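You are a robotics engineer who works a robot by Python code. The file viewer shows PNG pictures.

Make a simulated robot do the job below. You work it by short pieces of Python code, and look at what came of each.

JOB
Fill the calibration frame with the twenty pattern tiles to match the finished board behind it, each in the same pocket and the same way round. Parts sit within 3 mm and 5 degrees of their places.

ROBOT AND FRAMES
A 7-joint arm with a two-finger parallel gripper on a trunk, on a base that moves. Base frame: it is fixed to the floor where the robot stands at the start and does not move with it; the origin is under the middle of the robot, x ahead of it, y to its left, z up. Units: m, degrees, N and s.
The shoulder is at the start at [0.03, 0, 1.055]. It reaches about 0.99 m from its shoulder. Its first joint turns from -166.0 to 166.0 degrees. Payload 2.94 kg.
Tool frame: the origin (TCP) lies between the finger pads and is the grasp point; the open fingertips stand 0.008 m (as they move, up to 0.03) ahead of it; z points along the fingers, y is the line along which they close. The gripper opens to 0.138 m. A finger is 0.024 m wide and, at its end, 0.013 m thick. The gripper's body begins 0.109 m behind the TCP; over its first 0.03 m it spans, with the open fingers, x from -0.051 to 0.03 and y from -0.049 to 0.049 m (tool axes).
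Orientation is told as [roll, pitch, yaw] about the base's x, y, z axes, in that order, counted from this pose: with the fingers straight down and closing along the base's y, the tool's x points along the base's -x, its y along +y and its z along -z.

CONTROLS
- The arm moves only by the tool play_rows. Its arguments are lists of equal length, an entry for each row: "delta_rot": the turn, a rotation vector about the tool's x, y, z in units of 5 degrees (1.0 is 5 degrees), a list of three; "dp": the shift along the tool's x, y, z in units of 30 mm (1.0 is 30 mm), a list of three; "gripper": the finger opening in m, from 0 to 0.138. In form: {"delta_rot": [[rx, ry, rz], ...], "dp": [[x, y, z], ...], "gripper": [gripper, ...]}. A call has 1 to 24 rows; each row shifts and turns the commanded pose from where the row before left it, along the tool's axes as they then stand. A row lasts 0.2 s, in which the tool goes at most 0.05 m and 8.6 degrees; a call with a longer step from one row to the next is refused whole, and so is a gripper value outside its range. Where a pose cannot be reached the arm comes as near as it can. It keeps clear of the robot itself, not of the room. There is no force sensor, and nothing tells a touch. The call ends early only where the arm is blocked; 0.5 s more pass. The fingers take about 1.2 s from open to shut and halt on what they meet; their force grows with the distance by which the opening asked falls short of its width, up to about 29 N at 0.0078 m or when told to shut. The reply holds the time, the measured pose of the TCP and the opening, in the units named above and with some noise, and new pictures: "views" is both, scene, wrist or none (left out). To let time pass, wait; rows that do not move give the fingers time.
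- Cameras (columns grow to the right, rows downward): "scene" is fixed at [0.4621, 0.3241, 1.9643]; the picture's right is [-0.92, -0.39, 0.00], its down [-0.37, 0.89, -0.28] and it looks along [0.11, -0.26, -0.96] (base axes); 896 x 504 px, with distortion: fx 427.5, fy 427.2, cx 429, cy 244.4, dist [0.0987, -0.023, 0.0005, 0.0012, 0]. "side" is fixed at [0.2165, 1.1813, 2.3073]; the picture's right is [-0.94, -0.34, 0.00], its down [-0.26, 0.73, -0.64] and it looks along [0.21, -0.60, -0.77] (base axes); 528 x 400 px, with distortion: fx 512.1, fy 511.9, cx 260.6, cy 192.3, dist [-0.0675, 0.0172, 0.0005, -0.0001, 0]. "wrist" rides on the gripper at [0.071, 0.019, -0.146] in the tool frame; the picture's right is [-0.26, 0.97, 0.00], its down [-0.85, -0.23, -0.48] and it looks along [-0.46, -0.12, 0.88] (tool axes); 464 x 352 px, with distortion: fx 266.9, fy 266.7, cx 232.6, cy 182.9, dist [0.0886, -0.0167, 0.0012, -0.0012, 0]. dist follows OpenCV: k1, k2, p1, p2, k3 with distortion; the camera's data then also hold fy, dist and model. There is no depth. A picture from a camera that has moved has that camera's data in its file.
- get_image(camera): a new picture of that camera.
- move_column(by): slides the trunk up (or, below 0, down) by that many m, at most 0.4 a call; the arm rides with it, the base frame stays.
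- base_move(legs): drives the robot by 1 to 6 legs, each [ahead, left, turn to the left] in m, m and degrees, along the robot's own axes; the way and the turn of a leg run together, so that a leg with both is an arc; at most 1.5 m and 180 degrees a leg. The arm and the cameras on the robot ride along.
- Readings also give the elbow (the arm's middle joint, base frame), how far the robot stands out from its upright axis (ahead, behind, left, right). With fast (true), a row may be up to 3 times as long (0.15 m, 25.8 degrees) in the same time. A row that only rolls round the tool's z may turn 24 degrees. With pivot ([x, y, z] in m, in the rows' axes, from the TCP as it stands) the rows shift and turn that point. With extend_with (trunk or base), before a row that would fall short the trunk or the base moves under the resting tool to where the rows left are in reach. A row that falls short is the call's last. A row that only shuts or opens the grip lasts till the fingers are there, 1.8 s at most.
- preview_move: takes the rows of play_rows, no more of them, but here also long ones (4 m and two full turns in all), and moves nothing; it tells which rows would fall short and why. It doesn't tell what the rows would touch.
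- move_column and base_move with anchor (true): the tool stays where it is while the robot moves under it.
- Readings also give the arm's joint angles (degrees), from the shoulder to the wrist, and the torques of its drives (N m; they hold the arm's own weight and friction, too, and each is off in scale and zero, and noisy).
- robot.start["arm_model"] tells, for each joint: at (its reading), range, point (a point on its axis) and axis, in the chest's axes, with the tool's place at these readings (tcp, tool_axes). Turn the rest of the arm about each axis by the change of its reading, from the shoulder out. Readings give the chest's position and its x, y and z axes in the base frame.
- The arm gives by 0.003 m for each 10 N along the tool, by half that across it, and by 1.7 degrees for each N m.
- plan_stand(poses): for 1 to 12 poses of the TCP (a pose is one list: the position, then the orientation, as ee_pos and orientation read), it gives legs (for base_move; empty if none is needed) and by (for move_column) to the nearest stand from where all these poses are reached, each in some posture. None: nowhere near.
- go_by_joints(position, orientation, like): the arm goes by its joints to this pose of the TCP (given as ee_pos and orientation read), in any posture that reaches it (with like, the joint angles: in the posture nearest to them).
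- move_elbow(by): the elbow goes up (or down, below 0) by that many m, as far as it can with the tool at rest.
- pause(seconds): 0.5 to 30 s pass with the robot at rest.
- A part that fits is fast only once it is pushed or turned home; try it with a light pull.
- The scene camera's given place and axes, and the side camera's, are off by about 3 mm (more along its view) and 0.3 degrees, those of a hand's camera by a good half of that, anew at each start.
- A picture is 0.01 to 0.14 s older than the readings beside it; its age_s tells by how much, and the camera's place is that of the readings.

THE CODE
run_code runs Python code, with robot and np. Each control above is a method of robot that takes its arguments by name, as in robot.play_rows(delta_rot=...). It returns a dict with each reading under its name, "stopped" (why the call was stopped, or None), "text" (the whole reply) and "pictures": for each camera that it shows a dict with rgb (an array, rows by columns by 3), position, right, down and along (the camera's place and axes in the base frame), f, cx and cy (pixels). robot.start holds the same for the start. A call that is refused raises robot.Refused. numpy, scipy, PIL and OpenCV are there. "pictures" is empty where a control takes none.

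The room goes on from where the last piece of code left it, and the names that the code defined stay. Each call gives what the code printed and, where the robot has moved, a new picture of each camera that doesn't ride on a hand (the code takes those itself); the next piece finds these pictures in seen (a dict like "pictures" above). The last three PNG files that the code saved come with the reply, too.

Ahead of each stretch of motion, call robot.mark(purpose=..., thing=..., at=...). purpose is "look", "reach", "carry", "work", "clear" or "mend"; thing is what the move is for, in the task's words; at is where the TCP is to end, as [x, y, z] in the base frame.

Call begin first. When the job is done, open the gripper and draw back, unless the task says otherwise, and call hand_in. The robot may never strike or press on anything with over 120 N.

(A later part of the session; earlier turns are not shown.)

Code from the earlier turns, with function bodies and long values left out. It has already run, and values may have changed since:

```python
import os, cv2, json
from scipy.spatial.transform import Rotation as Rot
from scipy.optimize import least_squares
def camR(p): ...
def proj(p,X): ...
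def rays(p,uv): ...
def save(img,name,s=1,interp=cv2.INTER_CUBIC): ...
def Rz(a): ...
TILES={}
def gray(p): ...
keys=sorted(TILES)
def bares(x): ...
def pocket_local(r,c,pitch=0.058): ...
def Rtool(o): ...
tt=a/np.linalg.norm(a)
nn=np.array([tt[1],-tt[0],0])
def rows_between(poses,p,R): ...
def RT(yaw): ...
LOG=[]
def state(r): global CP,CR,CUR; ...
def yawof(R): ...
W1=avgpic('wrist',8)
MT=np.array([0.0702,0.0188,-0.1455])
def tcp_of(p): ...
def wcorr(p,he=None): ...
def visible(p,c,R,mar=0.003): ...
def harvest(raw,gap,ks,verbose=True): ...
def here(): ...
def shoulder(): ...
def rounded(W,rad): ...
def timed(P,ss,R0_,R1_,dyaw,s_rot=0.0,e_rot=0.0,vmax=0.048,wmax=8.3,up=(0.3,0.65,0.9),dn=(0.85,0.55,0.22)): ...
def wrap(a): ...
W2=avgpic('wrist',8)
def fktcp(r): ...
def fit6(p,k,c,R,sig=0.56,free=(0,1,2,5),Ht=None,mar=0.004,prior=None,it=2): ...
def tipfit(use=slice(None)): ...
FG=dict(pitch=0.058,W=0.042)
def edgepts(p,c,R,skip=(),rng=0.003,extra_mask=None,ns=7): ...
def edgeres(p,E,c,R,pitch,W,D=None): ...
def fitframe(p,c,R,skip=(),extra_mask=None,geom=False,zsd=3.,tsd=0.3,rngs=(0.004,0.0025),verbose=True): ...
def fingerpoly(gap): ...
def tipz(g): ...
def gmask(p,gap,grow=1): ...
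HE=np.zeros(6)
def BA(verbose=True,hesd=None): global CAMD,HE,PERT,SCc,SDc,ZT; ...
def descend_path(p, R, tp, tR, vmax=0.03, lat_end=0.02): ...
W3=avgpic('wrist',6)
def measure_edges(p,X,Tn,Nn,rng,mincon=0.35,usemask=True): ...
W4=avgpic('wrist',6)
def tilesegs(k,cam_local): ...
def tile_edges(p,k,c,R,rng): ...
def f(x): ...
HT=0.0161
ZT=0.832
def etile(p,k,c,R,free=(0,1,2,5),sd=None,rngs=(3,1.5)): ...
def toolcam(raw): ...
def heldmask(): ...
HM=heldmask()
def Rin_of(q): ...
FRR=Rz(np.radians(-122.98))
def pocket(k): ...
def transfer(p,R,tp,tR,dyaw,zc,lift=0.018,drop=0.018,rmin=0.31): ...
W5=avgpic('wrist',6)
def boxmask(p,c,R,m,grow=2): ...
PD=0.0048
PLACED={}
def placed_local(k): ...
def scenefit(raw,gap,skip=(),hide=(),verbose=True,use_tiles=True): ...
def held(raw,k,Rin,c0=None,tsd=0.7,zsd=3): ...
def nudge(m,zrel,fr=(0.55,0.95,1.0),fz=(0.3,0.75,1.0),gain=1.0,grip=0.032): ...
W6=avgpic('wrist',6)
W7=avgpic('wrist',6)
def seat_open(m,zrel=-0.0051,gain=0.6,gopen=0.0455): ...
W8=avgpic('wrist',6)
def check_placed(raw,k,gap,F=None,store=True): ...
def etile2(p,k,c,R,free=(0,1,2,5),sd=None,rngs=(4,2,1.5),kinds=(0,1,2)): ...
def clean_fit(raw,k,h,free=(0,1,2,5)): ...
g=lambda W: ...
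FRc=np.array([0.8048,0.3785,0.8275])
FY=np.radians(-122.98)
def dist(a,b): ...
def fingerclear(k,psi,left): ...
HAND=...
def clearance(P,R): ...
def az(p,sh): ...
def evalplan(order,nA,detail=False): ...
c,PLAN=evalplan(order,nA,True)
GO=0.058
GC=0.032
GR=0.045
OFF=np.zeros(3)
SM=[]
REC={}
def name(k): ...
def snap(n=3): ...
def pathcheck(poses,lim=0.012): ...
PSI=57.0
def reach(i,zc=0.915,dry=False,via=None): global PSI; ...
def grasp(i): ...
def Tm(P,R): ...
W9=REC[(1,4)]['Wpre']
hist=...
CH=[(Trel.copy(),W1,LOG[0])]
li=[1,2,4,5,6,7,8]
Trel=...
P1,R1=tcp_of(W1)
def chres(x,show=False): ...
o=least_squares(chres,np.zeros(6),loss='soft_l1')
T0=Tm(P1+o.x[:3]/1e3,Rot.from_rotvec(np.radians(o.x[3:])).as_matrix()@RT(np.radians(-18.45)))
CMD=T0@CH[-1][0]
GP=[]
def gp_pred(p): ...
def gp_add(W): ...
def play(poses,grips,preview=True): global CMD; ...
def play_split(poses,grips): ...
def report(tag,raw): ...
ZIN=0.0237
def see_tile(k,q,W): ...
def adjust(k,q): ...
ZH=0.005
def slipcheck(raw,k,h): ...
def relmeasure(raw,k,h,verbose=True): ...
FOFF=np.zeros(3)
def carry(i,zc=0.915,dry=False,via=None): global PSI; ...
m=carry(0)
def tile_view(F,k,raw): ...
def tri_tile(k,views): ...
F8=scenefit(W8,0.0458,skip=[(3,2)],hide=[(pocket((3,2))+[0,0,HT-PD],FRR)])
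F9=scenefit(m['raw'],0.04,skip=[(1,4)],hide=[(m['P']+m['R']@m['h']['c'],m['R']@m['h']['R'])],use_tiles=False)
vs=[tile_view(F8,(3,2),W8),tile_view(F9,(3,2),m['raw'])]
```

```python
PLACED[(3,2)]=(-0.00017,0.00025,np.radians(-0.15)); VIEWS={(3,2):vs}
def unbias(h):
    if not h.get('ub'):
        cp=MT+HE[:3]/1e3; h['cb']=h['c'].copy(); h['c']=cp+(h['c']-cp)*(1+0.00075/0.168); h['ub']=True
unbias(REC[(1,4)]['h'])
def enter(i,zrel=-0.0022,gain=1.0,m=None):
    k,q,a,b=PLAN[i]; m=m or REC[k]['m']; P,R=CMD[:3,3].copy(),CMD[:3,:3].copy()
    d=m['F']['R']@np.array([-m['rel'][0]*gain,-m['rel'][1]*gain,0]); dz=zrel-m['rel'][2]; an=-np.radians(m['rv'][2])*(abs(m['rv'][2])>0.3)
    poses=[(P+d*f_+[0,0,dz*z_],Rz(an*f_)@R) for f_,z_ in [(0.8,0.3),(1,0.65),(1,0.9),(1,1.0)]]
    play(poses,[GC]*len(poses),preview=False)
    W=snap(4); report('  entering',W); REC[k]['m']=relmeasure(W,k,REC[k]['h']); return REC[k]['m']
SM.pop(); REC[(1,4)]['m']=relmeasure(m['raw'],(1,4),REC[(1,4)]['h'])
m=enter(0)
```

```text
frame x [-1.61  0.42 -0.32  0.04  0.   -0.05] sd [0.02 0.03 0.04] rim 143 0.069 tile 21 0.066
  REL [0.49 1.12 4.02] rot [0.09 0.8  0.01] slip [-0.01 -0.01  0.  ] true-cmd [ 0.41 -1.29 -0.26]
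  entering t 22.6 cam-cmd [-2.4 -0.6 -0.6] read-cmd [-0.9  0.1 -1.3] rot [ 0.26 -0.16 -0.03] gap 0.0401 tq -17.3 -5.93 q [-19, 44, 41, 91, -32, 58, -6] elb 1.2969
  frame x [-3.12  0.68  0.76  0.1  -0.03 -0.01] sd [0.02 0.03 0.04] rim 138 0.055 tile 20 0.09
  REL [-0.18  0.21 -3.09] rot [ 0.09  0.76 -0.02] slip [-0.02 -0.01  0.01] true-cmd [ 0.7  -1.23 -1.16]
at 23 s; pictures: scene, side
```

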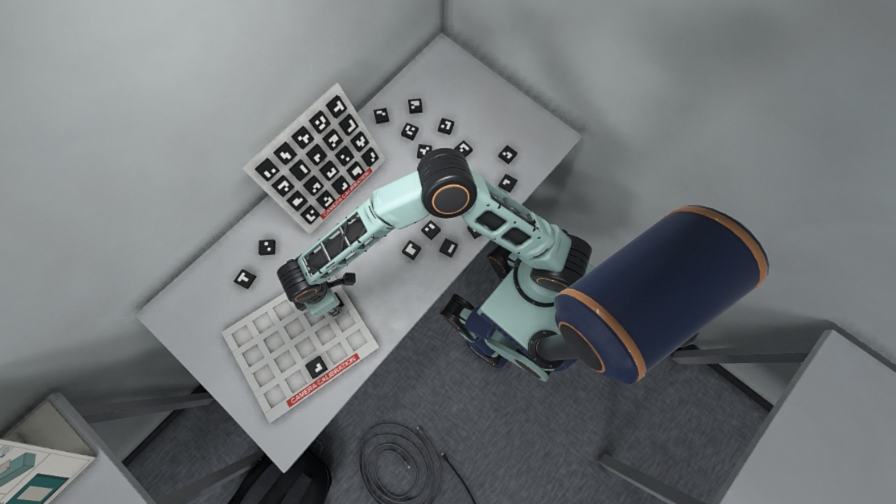

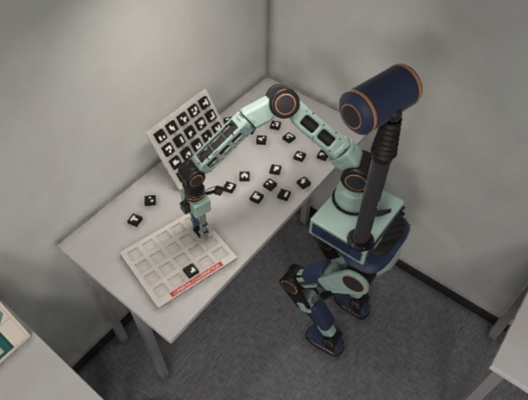

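```python
def release(i):
    k,q,a,b=PLAN[i]; m=REC[k]['m']; P,R=CMD[:3,3].copy(),CMD[:3,:3].copy()
    if m['rel'][2]>-0.0011 or np.abs(m['rel'][:2]).max()>0.0013 or np.abs(m['slip']).max()>0.5: raise RuntimeError('not in the pocket yet')
    d=m['F']['R']@np.array([-m['rel'][0],-m['rel'][1],0])*0.5; dz=min(-0.0048-m['rel'][2],0)
    T=P+d+[0,0,dz]
    robot.mark(purpose='clear',thing=name(k),at=[float(v) for v in T])
    play([(T,R),(T,R),(T,R)],[GC,GC,GR],preview=False)
    W=snap(4); report('  released',W); pc=pocket(k)+[0,0,HT-PD]
    F=scenefit(W,GR,skip=[k],hide=[(m['F']['c']+m['F']['R']@(pocket_local(*k,FG['pitch'])+[0,0,HT-PD]),m['F']['R'])],verbose=False)
    Pt,Rt=tcp_of(W); h=REC[k]['h']; rel=F['R'].T@(Pt+Rt@h['c']-[0,0,HT]-(F['c']+F['R']@pocket_local(*k,FG['pitch'])))
    w=dict(F['w']); w['mask']=None; c=F['c']+F['R']@(pocket_local(*k,FG['pitch'])+[0,0,HT-PD])
    o_=etile2(w,k,c,F['R'],free=(0,1,5),kinds=(0,),rngs=(3,2,1.5)); l=F['R'].T@(o_['c']-c)
    PLACED[k]=(l[0],l[1],np.radians(o_['x'][5])); VIEWS[k]=[(F['R'].T@(w['position']-F['c']),F['R'].T@(o_['c']-F['c']),o_['n'][0],o_['mad'])]
    REC[k].update(Wr=W,Fr=F)
    print('  PLACED',k,(l[:2]*1e3).round(2),'yaw',o_['x'][5].round(2),'mad',round(o_['mad'],3),'hand at',(rel*1e3).round(2),'tile moved in hand',slipcheck(W,k,h).round(2))
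    if np.abs(l[:2]).max()>0.0014 or abs(o_['x'][5])>2.5: raise RuntimeError('check the seat')
def reach(i,zc=0.915,dry=False,via=None,dz=0.0):
    global PSI
    k,q,a,b=PLAN[i]; c,y=TILES[k]; p,R=CMD[:3,3].copy(),CMD[:3,:3].copy(); tR=RT(y-q*np.pi/2)
    tp=np.r_[c[:2],ZT+ZIN+dz]; tp=tp-gp_pred(tp)+OFF
    dy=np.radians(a-PSI); dy+=wrap(yawof(tR)-yawof(R)-dy)
    poses=transfer(p,R,tp,tR,dy,zc,lift=0.014,drop=0.02) if via is None else via(p,R,tp,tR,dy)
    grips=[GR if j==0 or (j<3 and poses[j-1][0][2]-p[2]<0.012) else GO for j in range(len(poses))]
    m=pathcheck(poses)
    if dry: print(len(poses),m,np.array([np.r_[P,np.degrees(yawof(Q)),clearance(P,Q),dist(P,shoulder())] for P,Q in poses]).round(3)); return
    robot.mark(purpose='reach',thing=name(k),at=[float(v) for v in tp])
    play_split(poses,grips); PSI=a
    W=snap(); report(f'{k} at tile ({len(poses)} rows, clear {m:.3f})',W); gp_add(W); o_=see_tile(k,q,W)
    P,Rr=tcp_of(W); print('  tile vs map',((P+Rr@o_['c']-c)*1e3).round(1))
    if o_['mad']>0.16: raise RuntimeError('check the grasp')
    if abs(o_['c'][0])>0.005 or abs(o_['c'][1])>0.005 or not 0.0222<o_['c'][2]<0.0255: adjust(k,q)
def grasp(i):
    k,q,a,b=PLAN[i]
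    r=robot.play_rows(delta_rot=[[0,0,0]],dp=[[0,0,0]],gripper=[GC]); state(r)
    W=snap(4); c0=REC[k]['pre']['c'].copy(); c0[1]=0.0007; h=held(W,k,Rin_of(q),c0,tsd=0.25); unbias(h); REC[k].update(h=h,Wh=W)
    if not 0.037<r['finger_gap']<0.0415 or h['mad']>0.15 or not 0.0215<h['cb'][2]<0.026: raise RuntimeError(f"check the grip {r['finger_gap']}")
release(0); reach(1,dry=True)
```

```text
released t 23.8 cam-cmd [-1.  -1.4 -2.2] read-cmd [-1.2 -0.4 -1.3] rot [-0.11 -0.3  -0.02] gap 0.045 tq -17.87 -5.44 q [-20, 44, 41, 91, -32, 58, -5] elb 1.2987
  PLACED (1, 4) [0.02 0.34] yaw 0.04 mad 0.128 hand at [ 0.24  0.5  -5.38] tile moved in hand [-0.47  0.06 -0.08]
18 0.012943863304973893 [[ 0.767  0.267  0.877 56.99   0.151  0.541]
 [ 0.767  0.252  0.9   56.023  0.151  0.535]
 [ 0.77   0.212  0.911 54.234  0.134  0.521]
 [ 0.773  0.166  0.915 52.289  0.117  0.508]
 [ 0.776  0.12   0.915 50.344  0.102  0.499]
 [ 0.778  0.075  0.915 48.399  0.087  0.494]
 [ 0.781  0.029  0.915 46.455  0.072  0.493]
 [ 0.784 -0.017  0.915 44.51   0.057  0.497]
 [ 0.787 -0.063  0.915 42.565  0.042  0.504]
 [ 0.79  -0.108  0.915 40.62   0.027  0.516]
 [ 0.793 -0.154  0.915 38.676  0.013  0.531]
 [ 0.796 -0.2    0.915 36.731  0.04   0.55 ]
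 [ 0.798 -0.246  0.915 34.786  0.05   0.572]
 [ 0.801 -0.291  0.914 32.841  0.07   0.596]
 [ 0.804 -0.337  0.907 30.897  0.084  0.623]
 [ 0.806 -0.37   0.888 29.244  0.071  0.644]
 [ 0.806 -0.373  0.866 28.9    0.07   0.646]
 [ 0.806 -0.373  0.857 28.9    0.07   0.646]]
at 24 s; pictures: scene, side
```

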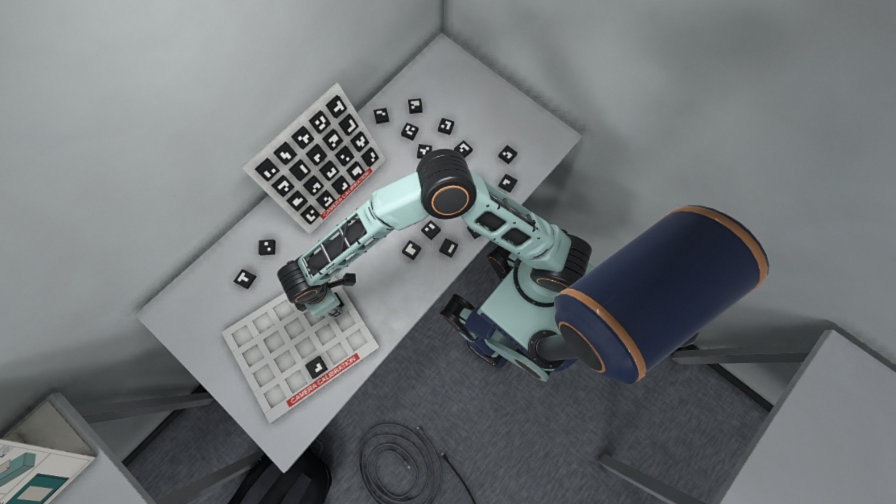

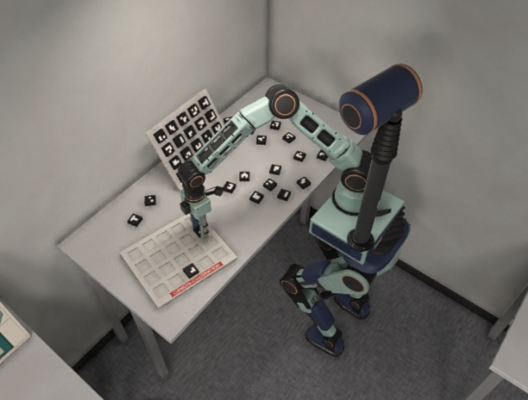

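```python
HAND+=[((x,y,z),0.004) for x in(-0.018,0.018) for y in(-0.04,0.04) for z in(0.035,0.015)]+[((x,0,z),0.004) for x in(-0.027,) for z in(-0.11,-0.14)]
def transfer(p,R,tp,tR,dyaw,zc,lift=0.018,drop=0.018,rmin=0.31,vias=None,e_rot=None,s_rot=None):
    a=np.r_[p[:2],zc]; b=np.r_[tp[:2],zc]; sh=shoulder(); W=[p,a]; D=np.linalg.norm(b-a)
    rad=[(max(zc-p[2]-lift,0.005),0.12)]
    if vias is None:
        vias=[]
        t=np.clip((sh-a)[:2]@(b-a)[:2]/D**2,0,1); m=a+t*(b-a); dm=np.linalg.norm((m-sh)[:2])
        if dm<rmin and 0.05<t<0.95:
            m2=m.copy(); m2[:2]=sh[:2]+(m-sh)[:2]/dm*(rmin+0.35*(rmin-dm)+0.01); vias=[m2]
        elif (a@tt-0.06)*(b@tt-0.06)<0:
            f=(0.06-a@tt)/(b@tt-a@tt)
            if (a+f*(b-a))@nn>0.745: vias=[nn*0.725+tt*0.03]
    for v in vias: W.append(np.r_[v[:2],zc]); rad.append((0.14,0.14))
    W+= [b,tp]; rad.append((0.12,max(zc-tp[2]-drop,0.005)))
    P,ss=rounded(W,rad)
    return timed(P,ss,R,tR,dyaw,s_rot=s_rot or lift+0.004,e_rot=e_rot or drop+0.004,vmax=0.0485,wmax=8.45,up=(0.27,0.62,0.92),dn=(0.85,0.5,0.2))
def pathcheck(poses,lim=0.025):
    m=min(clearance(P,R) for P,R in poses)
    if m<lim: raise RuntimeError(f'clearance {m:.3f} '+str([round(float(clearance(P,R)),3) for P,R in poses]))
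    return m
reach(1); grasp(1); m=carry(1); m=enter(1); save(m['raw']['img'],'a.png',2)
```

```text
(1, 3) at tile (18 rows, clear 0.067) t 27.9 cam-cmd [-0.4  2.1  0.1] read-cmd [0.  0.8 0.4] rot [-0.02 -0.14  0.18] gap 0.0581 tq -21.61 -6.28 q [32, 56, 29, 62, -26, 68, -52] elb 1.2303
  tile in hand [ 1.33  3.64 24.63] yaw 0.16 [28, 32, 11] 0.104
  tile vs map [-1.5  4.8  0. ]
  held [ 1.25  0.8  24.16] rot [ 0.01 -0.57  0.13] n [28, 13, 11] mad 0.072
(1, 3) over pocket (19 rows) t 33.2 cam-cmd [-2.1  2.9 -2.8] read-cmd [-1.4  2.1 -2.2] rot [ 0.2  -0.18  0.32] gap 0.0401 tq -20.16 -6.11 q [-27, 50, 39, 76, -32, 65, -6] elb 1.2665
  frame x [-2.1   1.56 -1.    0.11 -0.07  0.02] sd [0.02 0.02 0.03] rim 190 0.059 tile 101 0.256
  REL [-1.66 -0.6   3.26] rot [0.05 0.71 0.3 ] slip [-0.01 -0.01 -0.14] true-cmd [ 0.07  1.45 -1.68]
  entering t 34.2 cam-cmd [-1.9  0.2 -0.9] read-cmd [-0.5  0.6 -0.4] rot [ 0.24 -0.12  0.27] gap 0.0401 tq -20.23 -6.11 q [-26, 50, 39, 77, -32, 64, -6] elb 1.2684
  frame x [-1.96 -0.21 -0.07  0.05  0.02  0.13] sd [0.02 0.02 0.03] rim 184 0.056 tile 102 0.278
  REL [ 0.86  0.34 -1.27] rot [ 0.02  0.8  -0.16] slip [-0.01 -0.01 -0.12] true-cmd [-0.13  0.46 -0.74]
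at 34 s; pictures: scene, side, a.png
```

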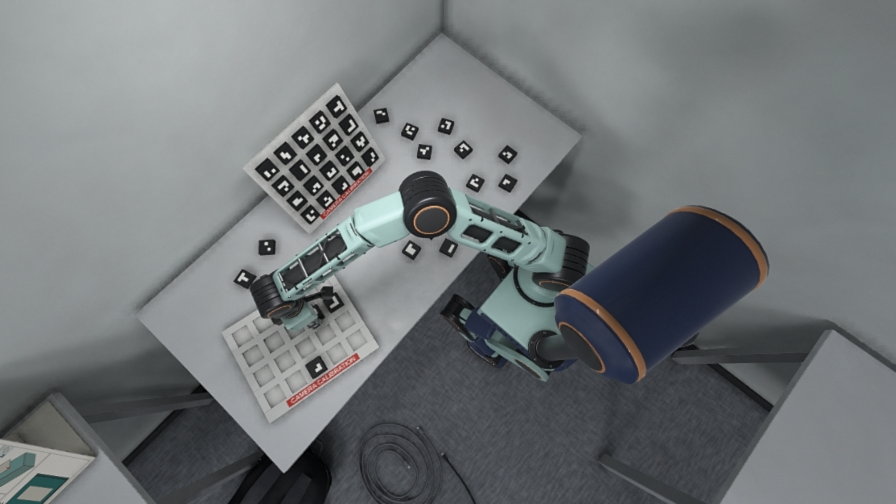

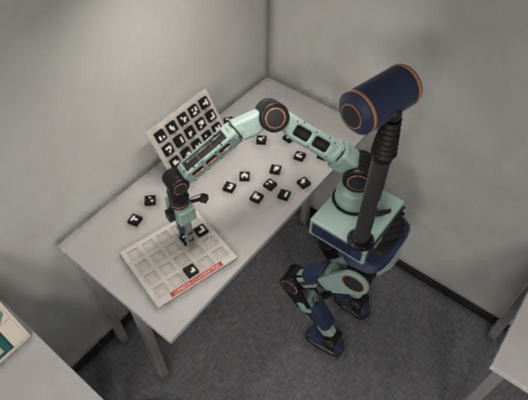

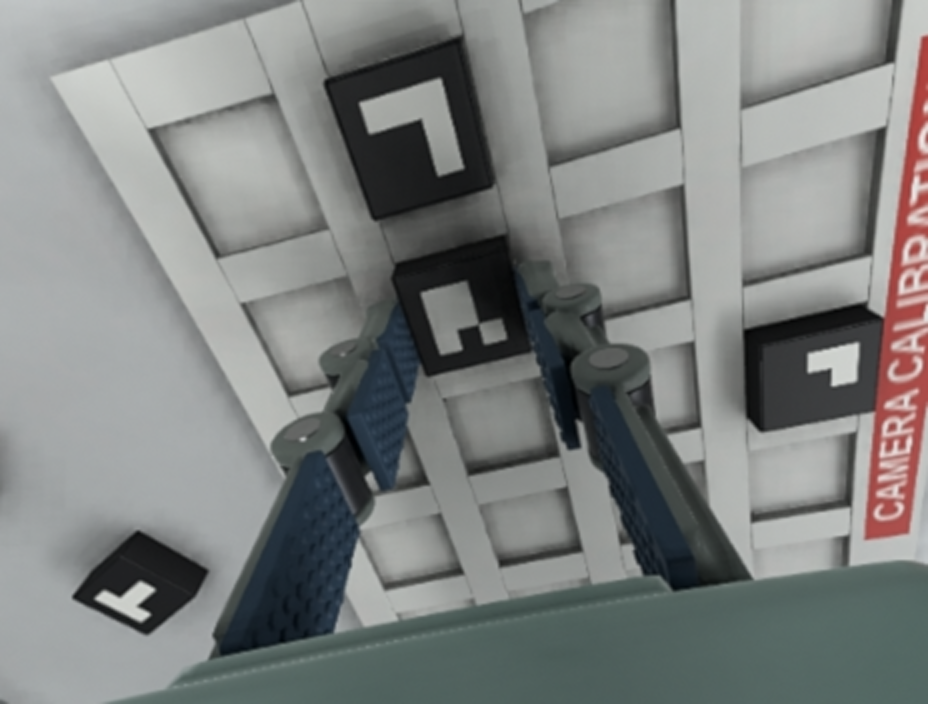

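```python
mlast=REC[(1,3)]['m']
release(1)
def refine_placed(m,verbose=True):
    F=m['F']
    for k in list(PLACED):
        if k==m['k']: continue
        c=F['c']+F['R']@placed_local(k)[0]; w=dict(F['w']); w['mask']=F['base']
        cc=(c-w['position'])@camR(w).T
        if cc[2]<0.05 or abs(cc[0]/cc[2])>0.8 or abs(cc[1]/cc[2])>0.62: continue
        v=tile_view(F,k,m['raw'])
        if v is None or v[2]<14 or v[3]>0.2: continue
        VIEWS[k].append(v)
        X,g=tri_tile(k,VIEWS[k]); Xf=np.mean([u[1] for u in VIEWS[k]],0)-pocket_local(*k,FG['pitch'])
        PLACED[k]=(Xf[0],Xf[1],PLACED[k][2])
        if verbose and g<6: print('   ',k,'views',len(VIEWS[k]),'top',(X*1e3).round(2),'g',round(g,1),end=';')
    print()
refine_placed(mlast)
F=mlast['F']; w=dict(F['w']); w['mask']=F['base']; k=(1,4); c=F['c']+F['R']@placed_local(k)[0]
for kinds in [(0,),(0,1)]:
    o_=etile2(w,k,c,F['R'],free=(0,1,2,5),kinds=kinds); print(kinds,o_['x'].round(2),o_['mad'])
MAP0={k:TILES[k][0].copy() for k in keys}; TOBS=[]
def observe_loose(W,gap,left,zk=None):
    gray(W); w=wcorr(W); w['mask']=gmask(W,gap); out=[]
    for k in left:
        c,y=TILES[k]
        if visible(w,c,Rz(y))<0.9 or dist(c,w['position'])>0.2: continue
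        o_=etile2(w,k,np.r_[c[:2],ZT if zk is None else zk],Rz(y),free=(0,1,5),rngs=(7,4,2,1.5))
        if o_ and o_['mad']<0.25 and o_['n'][0]>=12: TOBS.append((k,o_['c'][:2]-MAP0[k][:2],id(W))); out.append((k,((o_['c']-MAP0[k])[:2]*1e3).round(1).tolist(),round(o_['mad'],2)))
    return out
def update_map():
    X=np.array([np.r_[1,(MAP0[k][:2]-[0.7,-0.1])] for k,_,_ in TOBS]); Y=np.array([d for _,d,_ in TOBS])
    B=np.linalg.solve(X.T@X+np.diag([0.01,0.005,0.005]),X.T@Y)
    for k in keys: TILES[k]=(np.r_[MAP0[k][:2]+np.r_[1,MAP0[k][:2]-[0.7,-0.1]]@B,ZT],TILES[k][1])
    return (B*1e3).round(1).tolist(),((Y-X@B).std(0)*1e3).round(2)
print(observe_loose(W2,0.058,keys,0.8312)); print(observe_loose(W3,0.058,keys,0.8323))
for kk in [(1,4),(1,3)]:
    W=REC[kk]['Wpre']; P,R=tcp_of(W); z=(P+R@REC[kk]['pre']['c'])[2]; print(round(z,4),observe_loose(W,0.058,[k for k in keys if k!=(3,2)],z-0.0007))
print(update_map())
```

```text
released t 35.0 cam-cmd [-0.4 -0.4 -1.8] read-cmd [-0.9  1.4 -0.6] rot [0.1  0.02 0.04] gap 0.0448 tq -19.97 -5.92 q [-27, 50, 39, 77, -32, 64, -6] elb 1.2632
  PLACED (1, 3) [0.48 0.37] yaw -0.13 mad 0.126 hand at [ 1.02  0.81 -5.46] tile moved in hand [-0.77  0.34 -0.27]
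    (3, 2) views 3 top [-0.17  0.25 11.33] g 1.7;    (1, 4) views 2 top [ 0.06  0.29 11.38] g 4.4;
(0,) [-0.21  0.05  2.12  0.    0.   -0.1 ] 0.09826890407434938
(0, 1) [-0.22  0.1   2.08  0.    0.   -0.08] 0.1947135947474598
[((3, 2), [0.4, 0.1], 0.08), ((3, 3), [0.5, 0.7], 0.11)]
[((3, 2), [1.5, -0.4], 0.15), ((3, 3), [1.5, -0.1], 0.12)]
0.8319 [((0, 2), [1.1, 2.3], 0.13), ((1, 4), [1.2, 2.3], 0.16), ((2, 4), [0.8, 2.6], 0.17)]
0.832 [((1, 3), [-1.2, 4.9], 0.13)]
([[0.7, 1.9], [-5.6, 8.0], [1.4, -7.0]], array([0.6 , 0.55]))
at 35 s; pictures: scene, side
```

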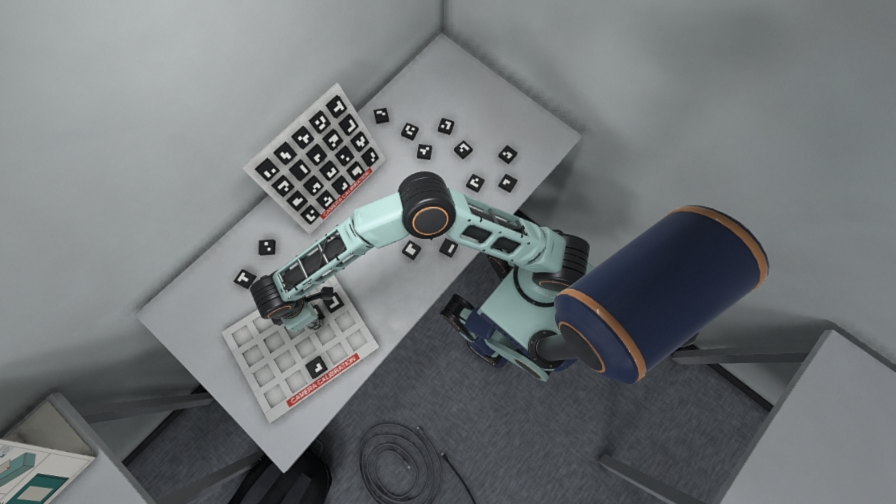

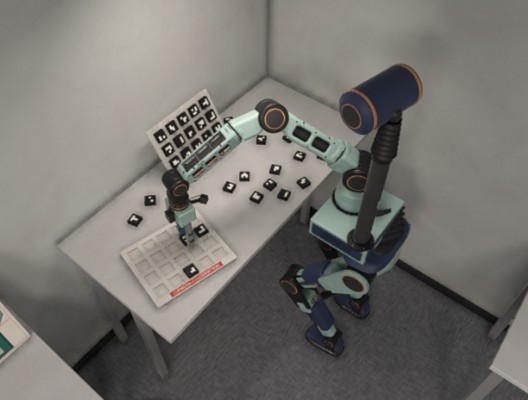

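```python
def joint_cal(ms,ks):
    data=[]
    for F,kk in ms:
        w=dict(F['w']); w['mask']=F['base']
        for k in kk:
            c=F['c']+F['R']@placed_local(k)[0]; R=F['R']@placed_local(k)[1]; cc=(c-w['position'])@camR(w).T
            if cc[2]<0.05 or abs(cc[0]/cc[2])>0.9 or abs(cc[1]/cc[2])>0.7: continue
            L,uv,n,kd=tile_edges(w,k,c,R,1.5); cl=R.T@(w['position']-c)
            # silhouettes only where the view is oblique enough to hide the gap to the rim
            nl=np.where(np.abs(L[:,:1])>0.0199,np.c_[np.sign(L[:,0]),0*L[:,0]],np.c_[0*L[:,0],np.sign(L[:,1])]); ob=-(nl@cl[:2]-0.02)/cl[2]
            kp=(kd==0)|((kd==1)&(ob>0.25))
            if kp.sum()>8: data.append((k,F,w,L[kp],uv[kp],n[kp],kd[kp]))
    def f(x,show=False):
        r=[]
        for k,F,w,L,uv,n,kd in data:
            v=x[6+3*ks.index(k):9+3*ks.index(k)]; L2=L.copy(); L2[kd==0,:2]*=x[1]/40; L2[kd==1,:2]*=x[2]/40; L2[kd==1,2]=-x[5]/1e3
            X=(L2@Rz(np.radians(v[2])).T+pocket_local(*k,FG['pitch'])+np.r_[v[:2],x[0]]/1e3)@F['R'].T+F['c']
            e=((uv-proj(w,X))*n).sum(1)-np.where(kd==0,x[3],x[4]); r.append(e/0.1)
            if show: print(k,(kd==0).sum(),(kd==1).sum(),np.median(np.abs(e)).round(3),end='; ')
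        return np.r_[np.concatenate(r),(x[4]-0.05)/0.1,(x[5]-0.5)/0.5]
    o=least_squares(f,np.r_[11.3,40,40,0.1,0,0.8,np.zeros(3*len(ks))],loss='soft_l1'); f(o.x,True)
    print('\ntop,Spat,Ssil,b0,b1,bev',o.x[:6].round(2),np.sqrt(np.diag(np.linalg.inv(o.jac.T@o.jac)))[:6].round(2),o.x[6:].reshape(-1,3).round(2).tolist()); return o.x
def nomask(F): F=dict(F); F['base']=None; return F
ms=[(nomask(F8),[(3,2)]),(nomask(REC[(1,4)]['Fr']),[(1,4)]),(nomask(REC[(1,3)]['Fr']),[(1,3)]),(REC[(1,4)]['Fr'],[(3,2)]),(REC[(1,3)]['Fr'],[(3,2),(1,4)])]+[(m_['F'],[(3,2)] if m_['k']==(1,4) else [(3,2),(1,4)]) for m_ in SM]
xc=joint_cal(ms,[(3,2),(1,4),(1,3)])
```

```text
(3, 2) 16 11 0.085; (1, 4) 24 11 0.05; (1, 3) 28 11 0.051; (3, 2) 7 11 0.067; (3, 2) 16 21 0.082; (1, 4) 24 0 0.065; (3, 2) 10 11 0.085; (3, 2) 9 11 0.084; (3, 2) 16 21 0.112; (1, 4) 24 0 0.085; (3, 2) 16 22 0.112; (1, 4) 24 0 0.067; 
top,Spat,Ssil,b0,b1,bev [11.34 40.26 39.49  0.03  0.82  1.22] [0.04 0.05 0.21 0.02 0.13 0.11] [[-0.25, 0.32, -0.0], [-0.01, 0.31, -0.08], [0.48, 0.36, 0.01]]
at 35 s; pictures: none, as the robot has not moved
```

```python
def unbias(h):
    if not h.get('ub'):
        cp=MT+HE[:3]/1e3; h['cb']=h['c'].copy(); h['c']=cp+(h['c']-cp)*(1+0.00105/0.168); h['ub']=True
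import inspect
def scenefit(raw,gap,skip=(),hide=(),verbose=True,use_tiles=True):
    gray(raw); w=wcorr(raw); base=gmask(raw,gap)
    for c,R in hide: base=boxmask(w,c,R,base)
    x=np.zeros(6)
    def pose(x): return FRc+x[:3]/1e3,Rot.from_rotvec(np.radians(x[3:6])).as_matrix()@FRR
    for it,(rng,rpx) in enumerate([(0.006,7),(0.004,4),(0.0028,2.5),(0.0022,1.5)]):
        c,R=pose(x); m=base.copy()
        tl={k:(c+R@placed_local(k)[0],R@placed_local(k)[1]) for k in PLACED if k not in skip}
        for k,(tc,tR) in tl.items(): m=boxmask(w,tc,tR,m,grow=2)
        w['mask']=m; E=edgepts(w,c,R,list(skip)+list(PLACED),rng); D=rays(w,np.array([e[3] for e in E])) if E else None
        w['mask']=base; Ls=[];UV=[];N=[]
        for k,(tc,tR) in (tl.items() if use_tiles else []):
            cc=(tc-w['position'])@camR(w).T
            if cc[2]<0.05 or abs(cc[0]/cc[2])>0.95 or abs(cc[1]/cc[2])>0.75: continue
            L,uv,n,kd=tile_edges(w,k,tc,tR,rpx); keep=kd==0
            lc,lR=placed_local(k); Ls.append((L[keep]*1.0065)@lR.T+lc); UV.append(uv[keep]); N.append(n[keep])
        if Ls: Ls,UV,N=[np.concatenate(a) for a in (Ls,UV,N)]
        nt=len(Ls)
        def f(x):
            c,R=pose(x); r=[edgeres(w,E,c,R,FG['pitch'],FG['W'],D)/0.12] if E else []
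            if nt: r.append((((UV-proj(w,Ls@R.T+c))*N).sum(1)-0.04)/0.2)
            return np.concatenate(r+[x/[5,5,3,0.3,0.3,0.5]])
        o=least_squares(f,x,loss='cauchy' if it>1 else 'soft_l1',f_scale=1.5); x=o.x
    sd=np.sqrt(np.diag(np.linalg.inv(o.jac.T@o.jac))); ne=len(E)
    info=dict(c=pose(x)[0],R=pose(x)[1],x=x,sd=sd,ne=ne,nt=nt,mad_e=float(np.median(np.abs(o.fun[:ne]))*0.12) if ne else 0,mad_t=float(np.median(np.abs(o.fun[ne:ne+nt]))*0.2) if nt else 0,w=w,base=base)
    if verbose: print('  frame x',x.round(2),'rim',ne,round(info['mad_e'],3),'tile',nt,round(info['mad_t'],3))
    if ne+nt<40 or info['mad_e']>0.2 or info['mad_t']>0.3: raise RuntimeError(f"poor frame fit {ne} {nt} {info['mad_e']} {info['mad_t']}")
    return info
_=scenefit(mlast['raw'],0.04,skip=[(1,3)],hide=[(mlast['P']+mlast['R']@mlast['h']['c'],mlast['R']@mlast['h']['R'])])
WALL=1.016
via34=lambda p,R,tp,tR,dy: transfer(p,R,tp,tR,dy,0.91,lift=0.014,drop=0.02,vias=[nn*0.74+tt*(-0.025)])
PC_LIM=0.025
def pathcheck(poses):
    m=min(clearance(P,R) for P,R in poses)
    if m<PC_LIM: raise RuntimeError(f'clearance {m:.3f} '+str([round(float(clearance(P,R)),3) for P,R in poses]))
    return m
PC_LIM=0.015; reach(2,dry=True,via=via34)
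```

```text
frame x [-1.97 -0.21 -0.08  0.05  0.01  0.13] rim 184 0.054 tile 40 0.112
20 0.024164928303573533 [[ 0.799  0.313  0.877 56.847  0.17   0.592]
 [ 0.795  0.296  0.898 56.195  0.161  0.581]
 [ 0.788  0.256  0.907 54.99   0.138  0.556]
 [ 0.78   0.211  0.91  53.68   0.12   0.53 ]
 [ 0.771  0.166  0.91  52.371  0.104  0.506]
 [ 0.763  0.12   0.91  51.061  0.098  0.487]
 [ 0.755  0.075  0.91  49.752  0.092  0.47 ]
 [ 0.746  0.03   0.91  48.442  0.086  0.458]
 [ 0.738 -0.015  0.91  47.133  0.08   0.45 ]
 [ 0.73  -0.06   0.91  45.823  0.074  0.447]
 [ 0.721 -0.106  0.91  44.514  0.068  0.449]
 [ 0.714 -0.151  0.91  43.204  0.062  0.456]
 [ 0.713 -0.197  0.91  41.895  0.071  0.474]
 [ 0.727 -0.241  0.91  40.585  0.093  0.506]
 [ 0.76  -0.271  0.91  39.276  0.083  0.55 ]
 [ 0.804 -0.283  0.91  37.967  0.063  0.595]
 [ 0.849 -0.291  0.905 36.657  0.042  0.638]
 [ 0.883 -0.298  0.887 35.544  0.028  0.67 ]
 [ 0.886 -0.298  0.865 35.311  0.024  0.673]
 [ 0.886 -0.298  0.856 35.311  0.024  0.673]]
at 35 s; pictures: none, as the robot has not moved
```

```python
reach(2,via=via34); grasp(2)
via34b=lambda p,R,tp,tR,dy: transfer(p,R,tp,tR,dy,0.91,lift=0.018,drop=0.014,vias=[nn*0.74+tt*(-0.015)])
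m=carry(2,via=via34b); PC_LIM=0.025
m=enter(2); save(m['raw']['img'],'a.png',2)
```

```text
(3, 4) at tile (20 rows, clear 0.024) t 39.4 cam-cmd [-1.2 -0.1 -0.9] read-cmd [-1.1 -0.3  1.1] rot [ 0.09 -0.05  0.09] gap 0.0581 tq -22.95 -6.66 q [21, 62, 30, 49, -28, 74, -51] elb 1.1944
  tile in hand [ 1.56  0.77 24.68] yaw -0.37 [20, 33, 11] 0.138
  tile vs map [-2.3 -0.9 -1.6]
  held [ 2.25  0.5  24.6 ] rot [ 0.03 -0.87  0.78] n [20, 13, 11] mad 0.087
(3, 4) over pocket (20 rows) t 44.9 cam-cmd [-1.   3.  -1.5] read-cmd [-1.7  1.2 -1.4] rot [ 0.07 -0.06  0.44] gap 0.0399 tq -15.95 -6.49 q [-34, 34, 32, 101, -22, 51, 90] elb 1.3405
  frame x [1.18 0.89 0.12 0.04 0.05 0.09] rim 94 0.072 tile 38 0.088
  REL [-0.69 -2.65  3.53] rot [0.93 0.07 0.35] slip [-0.01 -0.   -0.06] true-cmd [-2.28  2.39 -1.72]
  entering t 46.1 cam-cmd [-1.6  1.  -0.7] read-cmd [-1.4  0.1  0.4] rot [0.06 0.05 0.24] gap 0.0399 tq -15.61 -5.93 q [-34, 34, 32, 102, -22, 51, 90] elb 1.3376
  frame x [ 0.29 -0.71  0.37  0.1   0.15  0.07] rim 89 0.063 tile 37 0.078
  REL [ 0.23  0.45 -1.79] rot [ 0.98  0.   -0.18] slip [-0.01 -0.01 -0.05] true-cmd [-2.05  1.99 -1.31]
at 46 s; pictures: scene, side, a.png
```

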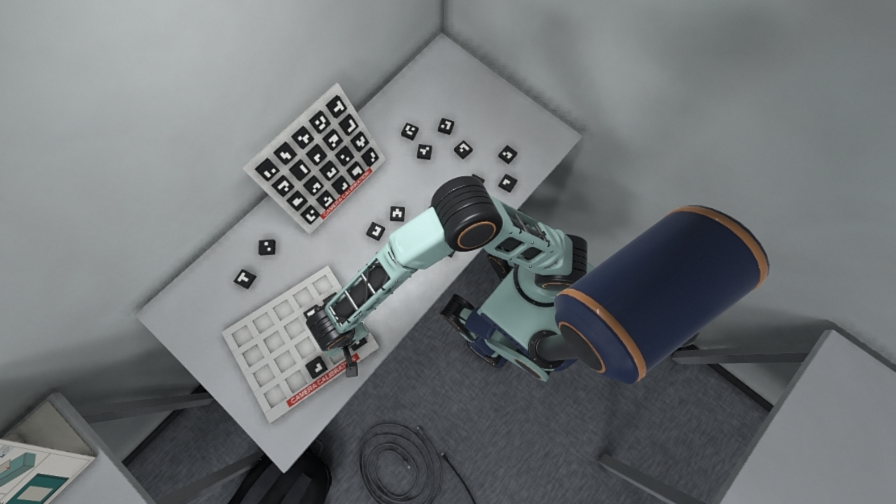

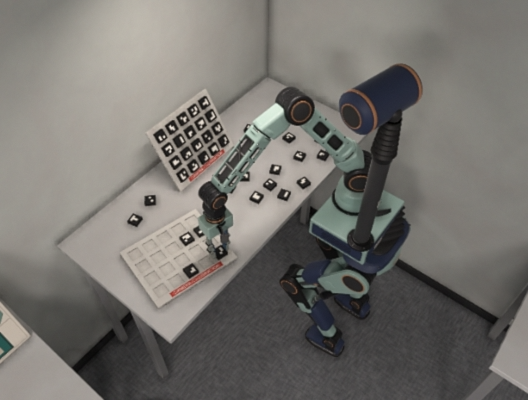

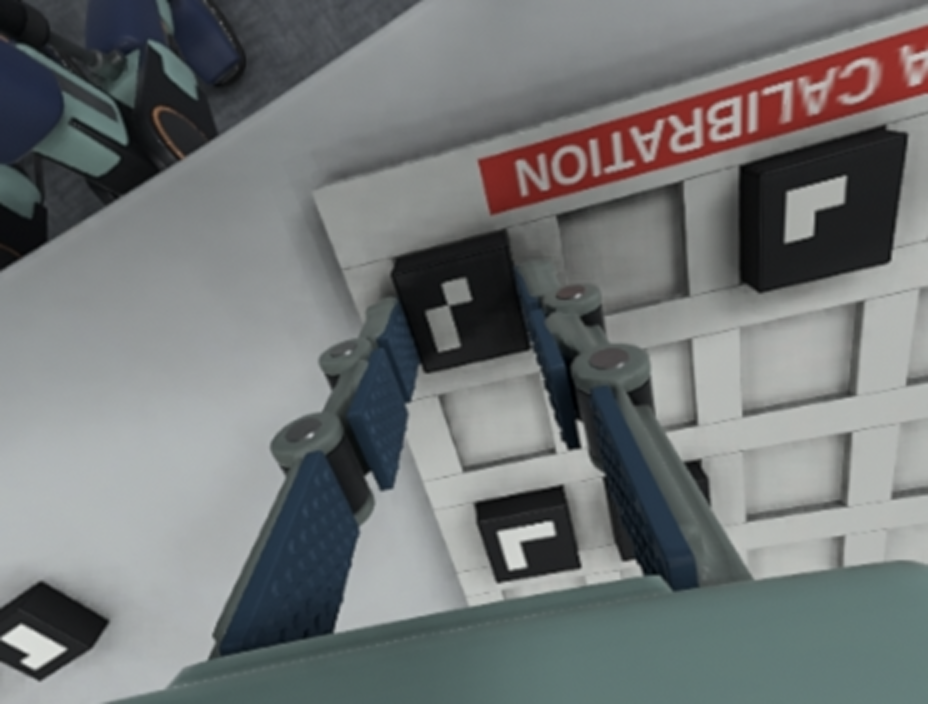

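```python
release(2); refine_placed(REC[(3,4)]['m'])
for kk,q in [((1,4),2),((1,3),2),((3,4),3)]:
    qq=toolcam(REC[kk]['Wh']); qq['mask']=HM; h=REC[kk]['h']
    o_=etile2(qq,kk,h['cb'],Rin_of(q),free=(0,1,2,5),sd={5:0.3}); o2=etile2(qq,kk,h['cb'],Rin_of(q),free=(0,1,2,5),kinds=(1,2))
    print(kk,(h['cb']*1e3).round(2),(o_['c']*1e3).round(2),o_['x'][5].round(2),round(o_['mad'],3),'| outline only',(o2['c']*1e3).round(2),o2['x'][5].round(2),round(o2['mad'],3))
save(REC[(3,4)]['Wh']['img'][100:210,170:300]*1.3,'a.png',8)
```

```text
released t 47.0 cam-cmd [-1.7  0.6 -1.3] read-cmd [-1.2 -1.  -1.3] rot [ 0.   -0.07  0.17] gap 0.0446 tq -16.04 -5.56 q [-34, 34, 31, 102, -22, 50, 90] elb 1.3373
  PLACED (3, 4) [0.32 0.27] yaw 0.01 mad 0.113 hand at [ 0.28  0.36 -4.81] tile moved in hand [ 0.04  0.01 -0.16]
    (3, 2) views 4 top [-0.22  0.23 11.29] g 1.2;    (1, 4) views 3 top [ 0.08  0.28 11.41] g 1.5;
(1, 4) [ 2.1   0.81 24.06] [ 2.09  0.82 23.94] -0.0 0.084 | outline only [ 1.96  0.63 24.16] 0.01 0.047
(1, 3) [ 1.25  0.8  24.16] [ 1.22  0.81 24.05] 0.14 0.068 | outline only [ 1.08  0.63 24.32] 0.06 0.071
(3, 4) [ 2.25  0.5  24.6 ] [ 2.18  0.51 24.51] 0.84 0.111 | outline only [ 1.95  0.75 24.94] 0.65 0.09
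at 47 s; pictures: scene, side, a.png
```

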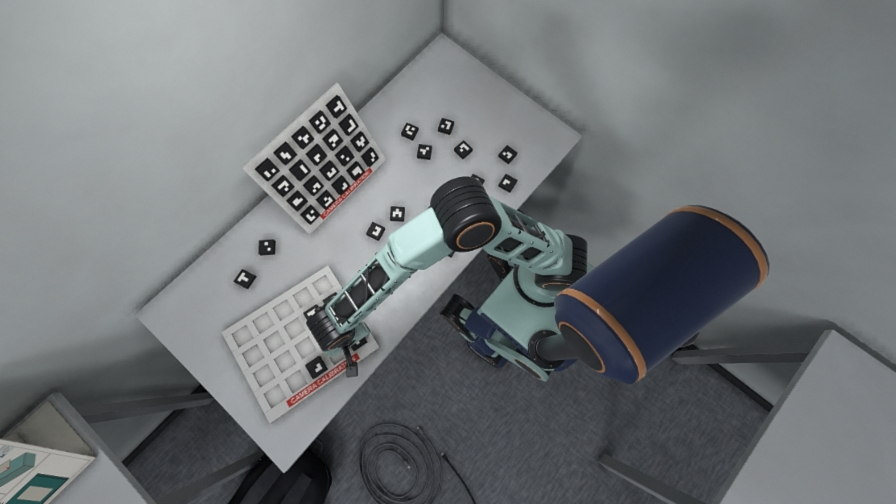

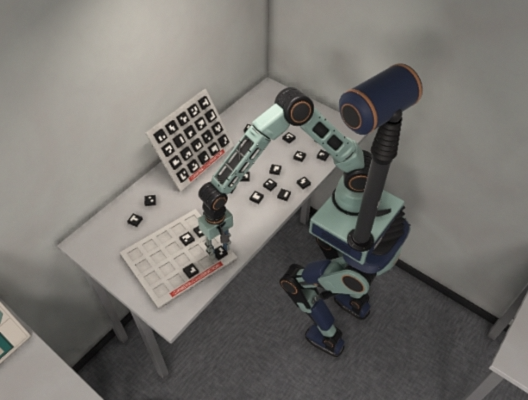

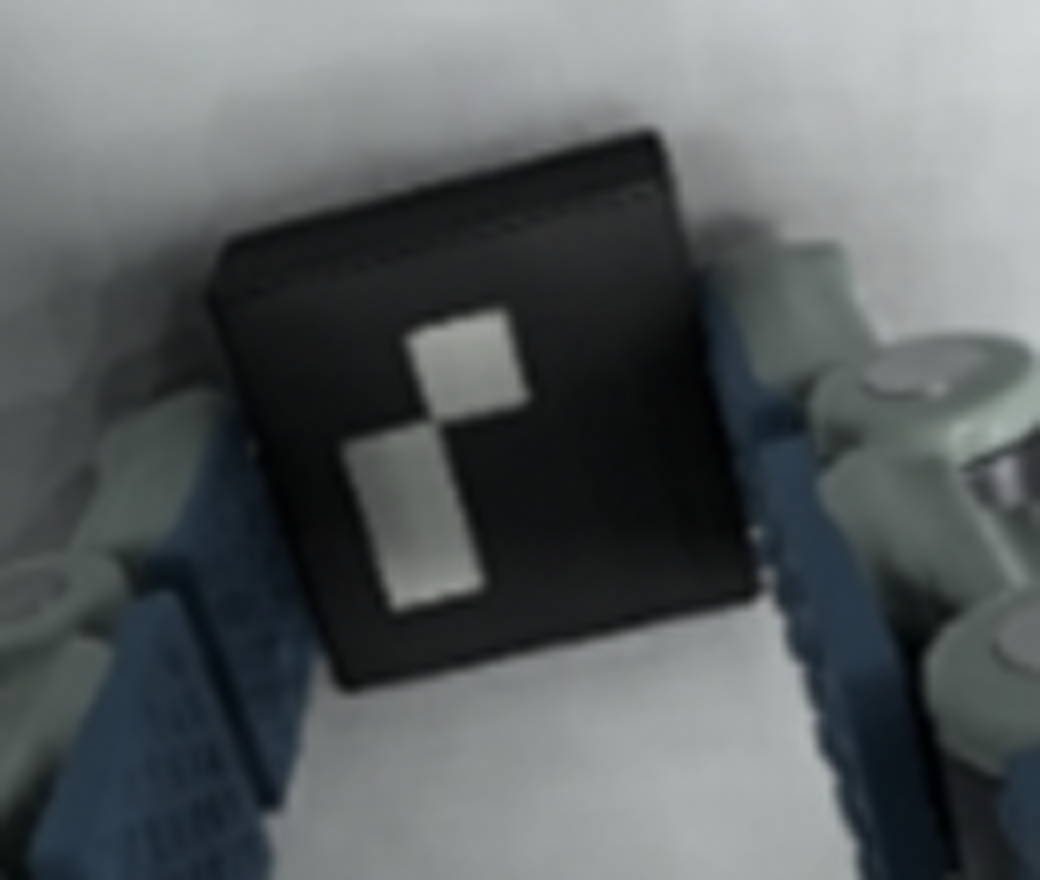

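```python
ZIN=0.0232
GP=[(g[0],g[1],g[2],None) for g in GP]
yaws=[-18.4,-11,-11,57,57,57,5,57,29,57,35,-33]; print(len(GP),len(yaws))
GP=[(g[0],g[1],g[2],np.radians(y)) for g,y in zip(GP,yaws)]
for m_ in SM: GP.append((m_['cmd'][:3,3].copy(),(m_['tru']-m_['cmd'][:3,3])*1e3,1.0,yawof(m_['cmd'][:3,:3])))
def gp_pred(p,yaw):
    if not GP: return np.zeros(3)
    X=np.array([g[0] for g in GP]+[p]); Y=[g[3] for g in GP]+[yaw]; n=len(GP); p0_=X[0]
    S=lambda v:np.array([[0,-v[2],v[1]],[v[2],0,-v[0]],[-v[1],v[0],0]])
    J=np.vstack([np.c_[np.eye(3)*1.5,S(x-p0_)*3.5,Rz(y)[:,:2]*0.8] for x,y in zip(X,Y)]); K=J@J.T
    D=np.linalg.norm(X[:,None]-X[None],axis=2); K+=np.kron(0.6**2*np.exp(-D**2/2/0.15**2),np.eye(3))
    A=K[:3*n,:3*n]+np.kron(np.diag([(0.8*g[2]*(1+0.04*(n-j)))**2 for j,g in enumerate(GP)]),np.eye(3))
    return K[3*n:,:3*n]@np.linalg.solve(A,np.concatenate([g[1] for g in GP]))/1e3
def gp_add(W,tru=None):
    e=(((tcp_of(W)[0]+CP)/2 if tru is None else tru)-CMD[:3,3])*1e3; GP.append((CMD[:3,3].copy(),e,1.0,yawof(CMD[:3,:3]))); return e
def left(): return [k for k in keys if k not in PLACED]
def reach(i,zc=0.915,dry=False,via=None,dz=0.0):
    global PSI
    k,q,a,b=PLAN[i]; c,y=TILES[k]; p,R=CMD[:3,3].copy(),CMD[:3,:3].copy(); tR=RT(y-q*np.pi/2)
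    tp=np.r_[c[:2],ZT+ZIN+dz]; tp=tp-gp_pred(tp,yawof(tR))+OFF
    dy=np.radians(a-PSI); dy+=wrap(yawof(tR)-yawof(R)-dy)
    poses=transfer(p,R,tp,tR,dy,zc,lift=0.014,drop=0.02) if via is None else via(p,R,tp,tR,dy)
    grips=[GR if j==0 or (j<3 and poses[j-1][0][2]-p[2]<0.012) else GO for j in range(len(poses))]
    m=pathcheck(poses)
    if dry: print(len(poses),m,np.array([np.r_[P,np.degrees(yawof(Q)),clearance(P,Q),dist(P,shoulder())] for P,Q in poses]).round(3)); return
    robot.mark(purpose='reach',thing=name(k),at=[float(v) for v in tp])
    play_split(poses,grips); PSI=a
    W=snap(); report(f'{k} at tile ({len(poses)} rows, clear {m:.3f})',W); gp_add(W); o_=see_tile(k,q,W)
    P,Rr=tcp_of(W); X=P+Rr@o_['c']; print('  tile vs map',((X-c)*1e3).round(1))
    if o_['mad']>0.18: raise RuntimeError('check the grasp')
    observe_loose(W,GO,left(),X[2]-0.0007); update_map()
    if abs(o_['c'][0])>0.005 or abs(o_['c'][1])>0.0055 or not 0.0214<o_['c'][2]<0.0249: adjust(k,q)
def carry(i,zc=0.915,dry=False,via=None):
    global PSI
    k,q,a,b=PLAN[i]; h=REC[k]['h']; p,R=CMD[:3,3].copy(),CMD[:3,:3].copy()
    ain=np.arctan2(*( (Rin_of(q).T@h['R'])[[1,0],0]))
    tR=RT(FY-q*np.pi/2-ain+YOFF); tp=pocket(k)-tR@np.array([h['c'][0],h['c'][1],0]); tp[2]=FRc[2]+ZH+HT+h['c'][2]; tp=tp-gp_pred(tp,yawof(tR))+FOFF
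    dy=np.radians(b-PSI); dy+=wrap(yawof(tR)-yawof(R)-dy)
    poses=transfer(p,R,tp,tR,dy,zc,lift=0.018,drop=0.014) if via is None else via(p,R,tp,tR,dy)
    m=pathcheck(poses)
    if dry: print(len(poses),m,np.array([np.r_[P,np.degrees(yawof(Q)),clearance(P,Q),dist(P,shoulder())] for P,Q in poses]).round(3)); return
    robot.mark(purpose='carry',thing=name(k),at=[float(tp[0]),float(tp[1]),float(tp[2]-0.008)])
    play_split(poses,[GC]*len(poses)); PSI=b
    W=snap(4); report(f'{k} over pocket ({len(poses)} rows)',W)
    m=REC[k]['m']=relmeasure(W,k,h); gp_add(W,m['tru'])
    if np.abs(m['slip']).max()>0.5 or np.abs(m['rel'][:2]).max()>0.006 or m['rel'][2]<0.001: raise RuntimeError('check the hover')
    return m
YOFF=np.radians(-0.15)
def finish(i):
    k=PLAN[i][0]; m=enter(i,zrel=-0.0025); gp_add(m['raw'],m['tru']); release(i); refine_placed(m,verbose=False)
def do(i):
    reach(i); grasp(i); carry(i); finish(i)
do(3); save(REC[PLAN[3][0]]['Wr']['img'],'a.png',2)
```

```text
12 12
(0, 3) at tile (18 rows, clear 0.048) t 51.0 cam-cmd [-1.5  0.2  0.1] read-cmd [-1.2  0.7  0.5] rot [-0.13 -0.03 -0.09] gap 0.0578 tq -19.95 -6.25 q [28, 45, 25, 82, -20, 58, -14] elb 1.2888
  tile in hand [ 0.61 -0.11 24.24] yaw -0.18 [32, 33, 11] 0.101
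  tile vs map [-1.  -0.6 -0.7]
  held [ 0.99  0.71 23.91] rot [ 0.    0.51 -0.01] n [32, 13, 11] mad 0.071
(0, 3) over pocket (22 rows) t 56.9 cam-cmd [-1.1 -0.2 -1.8] read-cmd [-0.6 -0.  -0.3] rot [-0.19 -0.35 -0.17] gap 0.0401 tq -20.79 -4.87 q [-18, 59, 54, 69, -47, 73, -95] elb 1.2222
  frame x [-3.74 -0.86 -1.2  -0.1   0.05  0.03] rim 135 0.042 tile 28 0.096
  REL [-0.3   1.77  5.13] rot [ 0.89  0.14 -0.36] slip [-0.06  0.01 -0.04] true-cmd [ 2.52  0.58 -0.74]
  entering t 58.0 cam-cmd [-0.3 -1.2 -1.1] read-cmd [-0.4 -1.3 -1.5] rot [-0.32  0.17 -0.02] gap 0.0401 tq -20.62 -4.9 q [-18, 60, 54, 69, -47, 73, -95] elb 1.2173
  frame x [-2.77 -1.46 -0.1  -0.05  0.13  0.04] rim 137 0.049 tile 28 0.091
  REL [ 0.6 -0.1 -2.7] rot [ 0.62 -0.25  0.15] slip [-0.05  0.01 -0.06] true-cmd [ 2.35  0.24 -0.94]
  released t 58.8 cam-cmd [-0.1 -1.8 -0.7] read-cmd [-1.7  0.4 -0.2] rot [-0.19 -0.03 -0.09] gap 0.0446 tq -20.11 -5.11 q [-18, 60, 54, 69, -47, 73, -95] elb 1.218
  PLACED (0, 3) [ 0.53 -0.44] yaw 0.16 mad 0.14 hand at [ 0.71 -0.17 -4.29] tile moved in hand [-0.03 -0.11 -0.13]
at 59 s; pictures: scene, side, a.png
```

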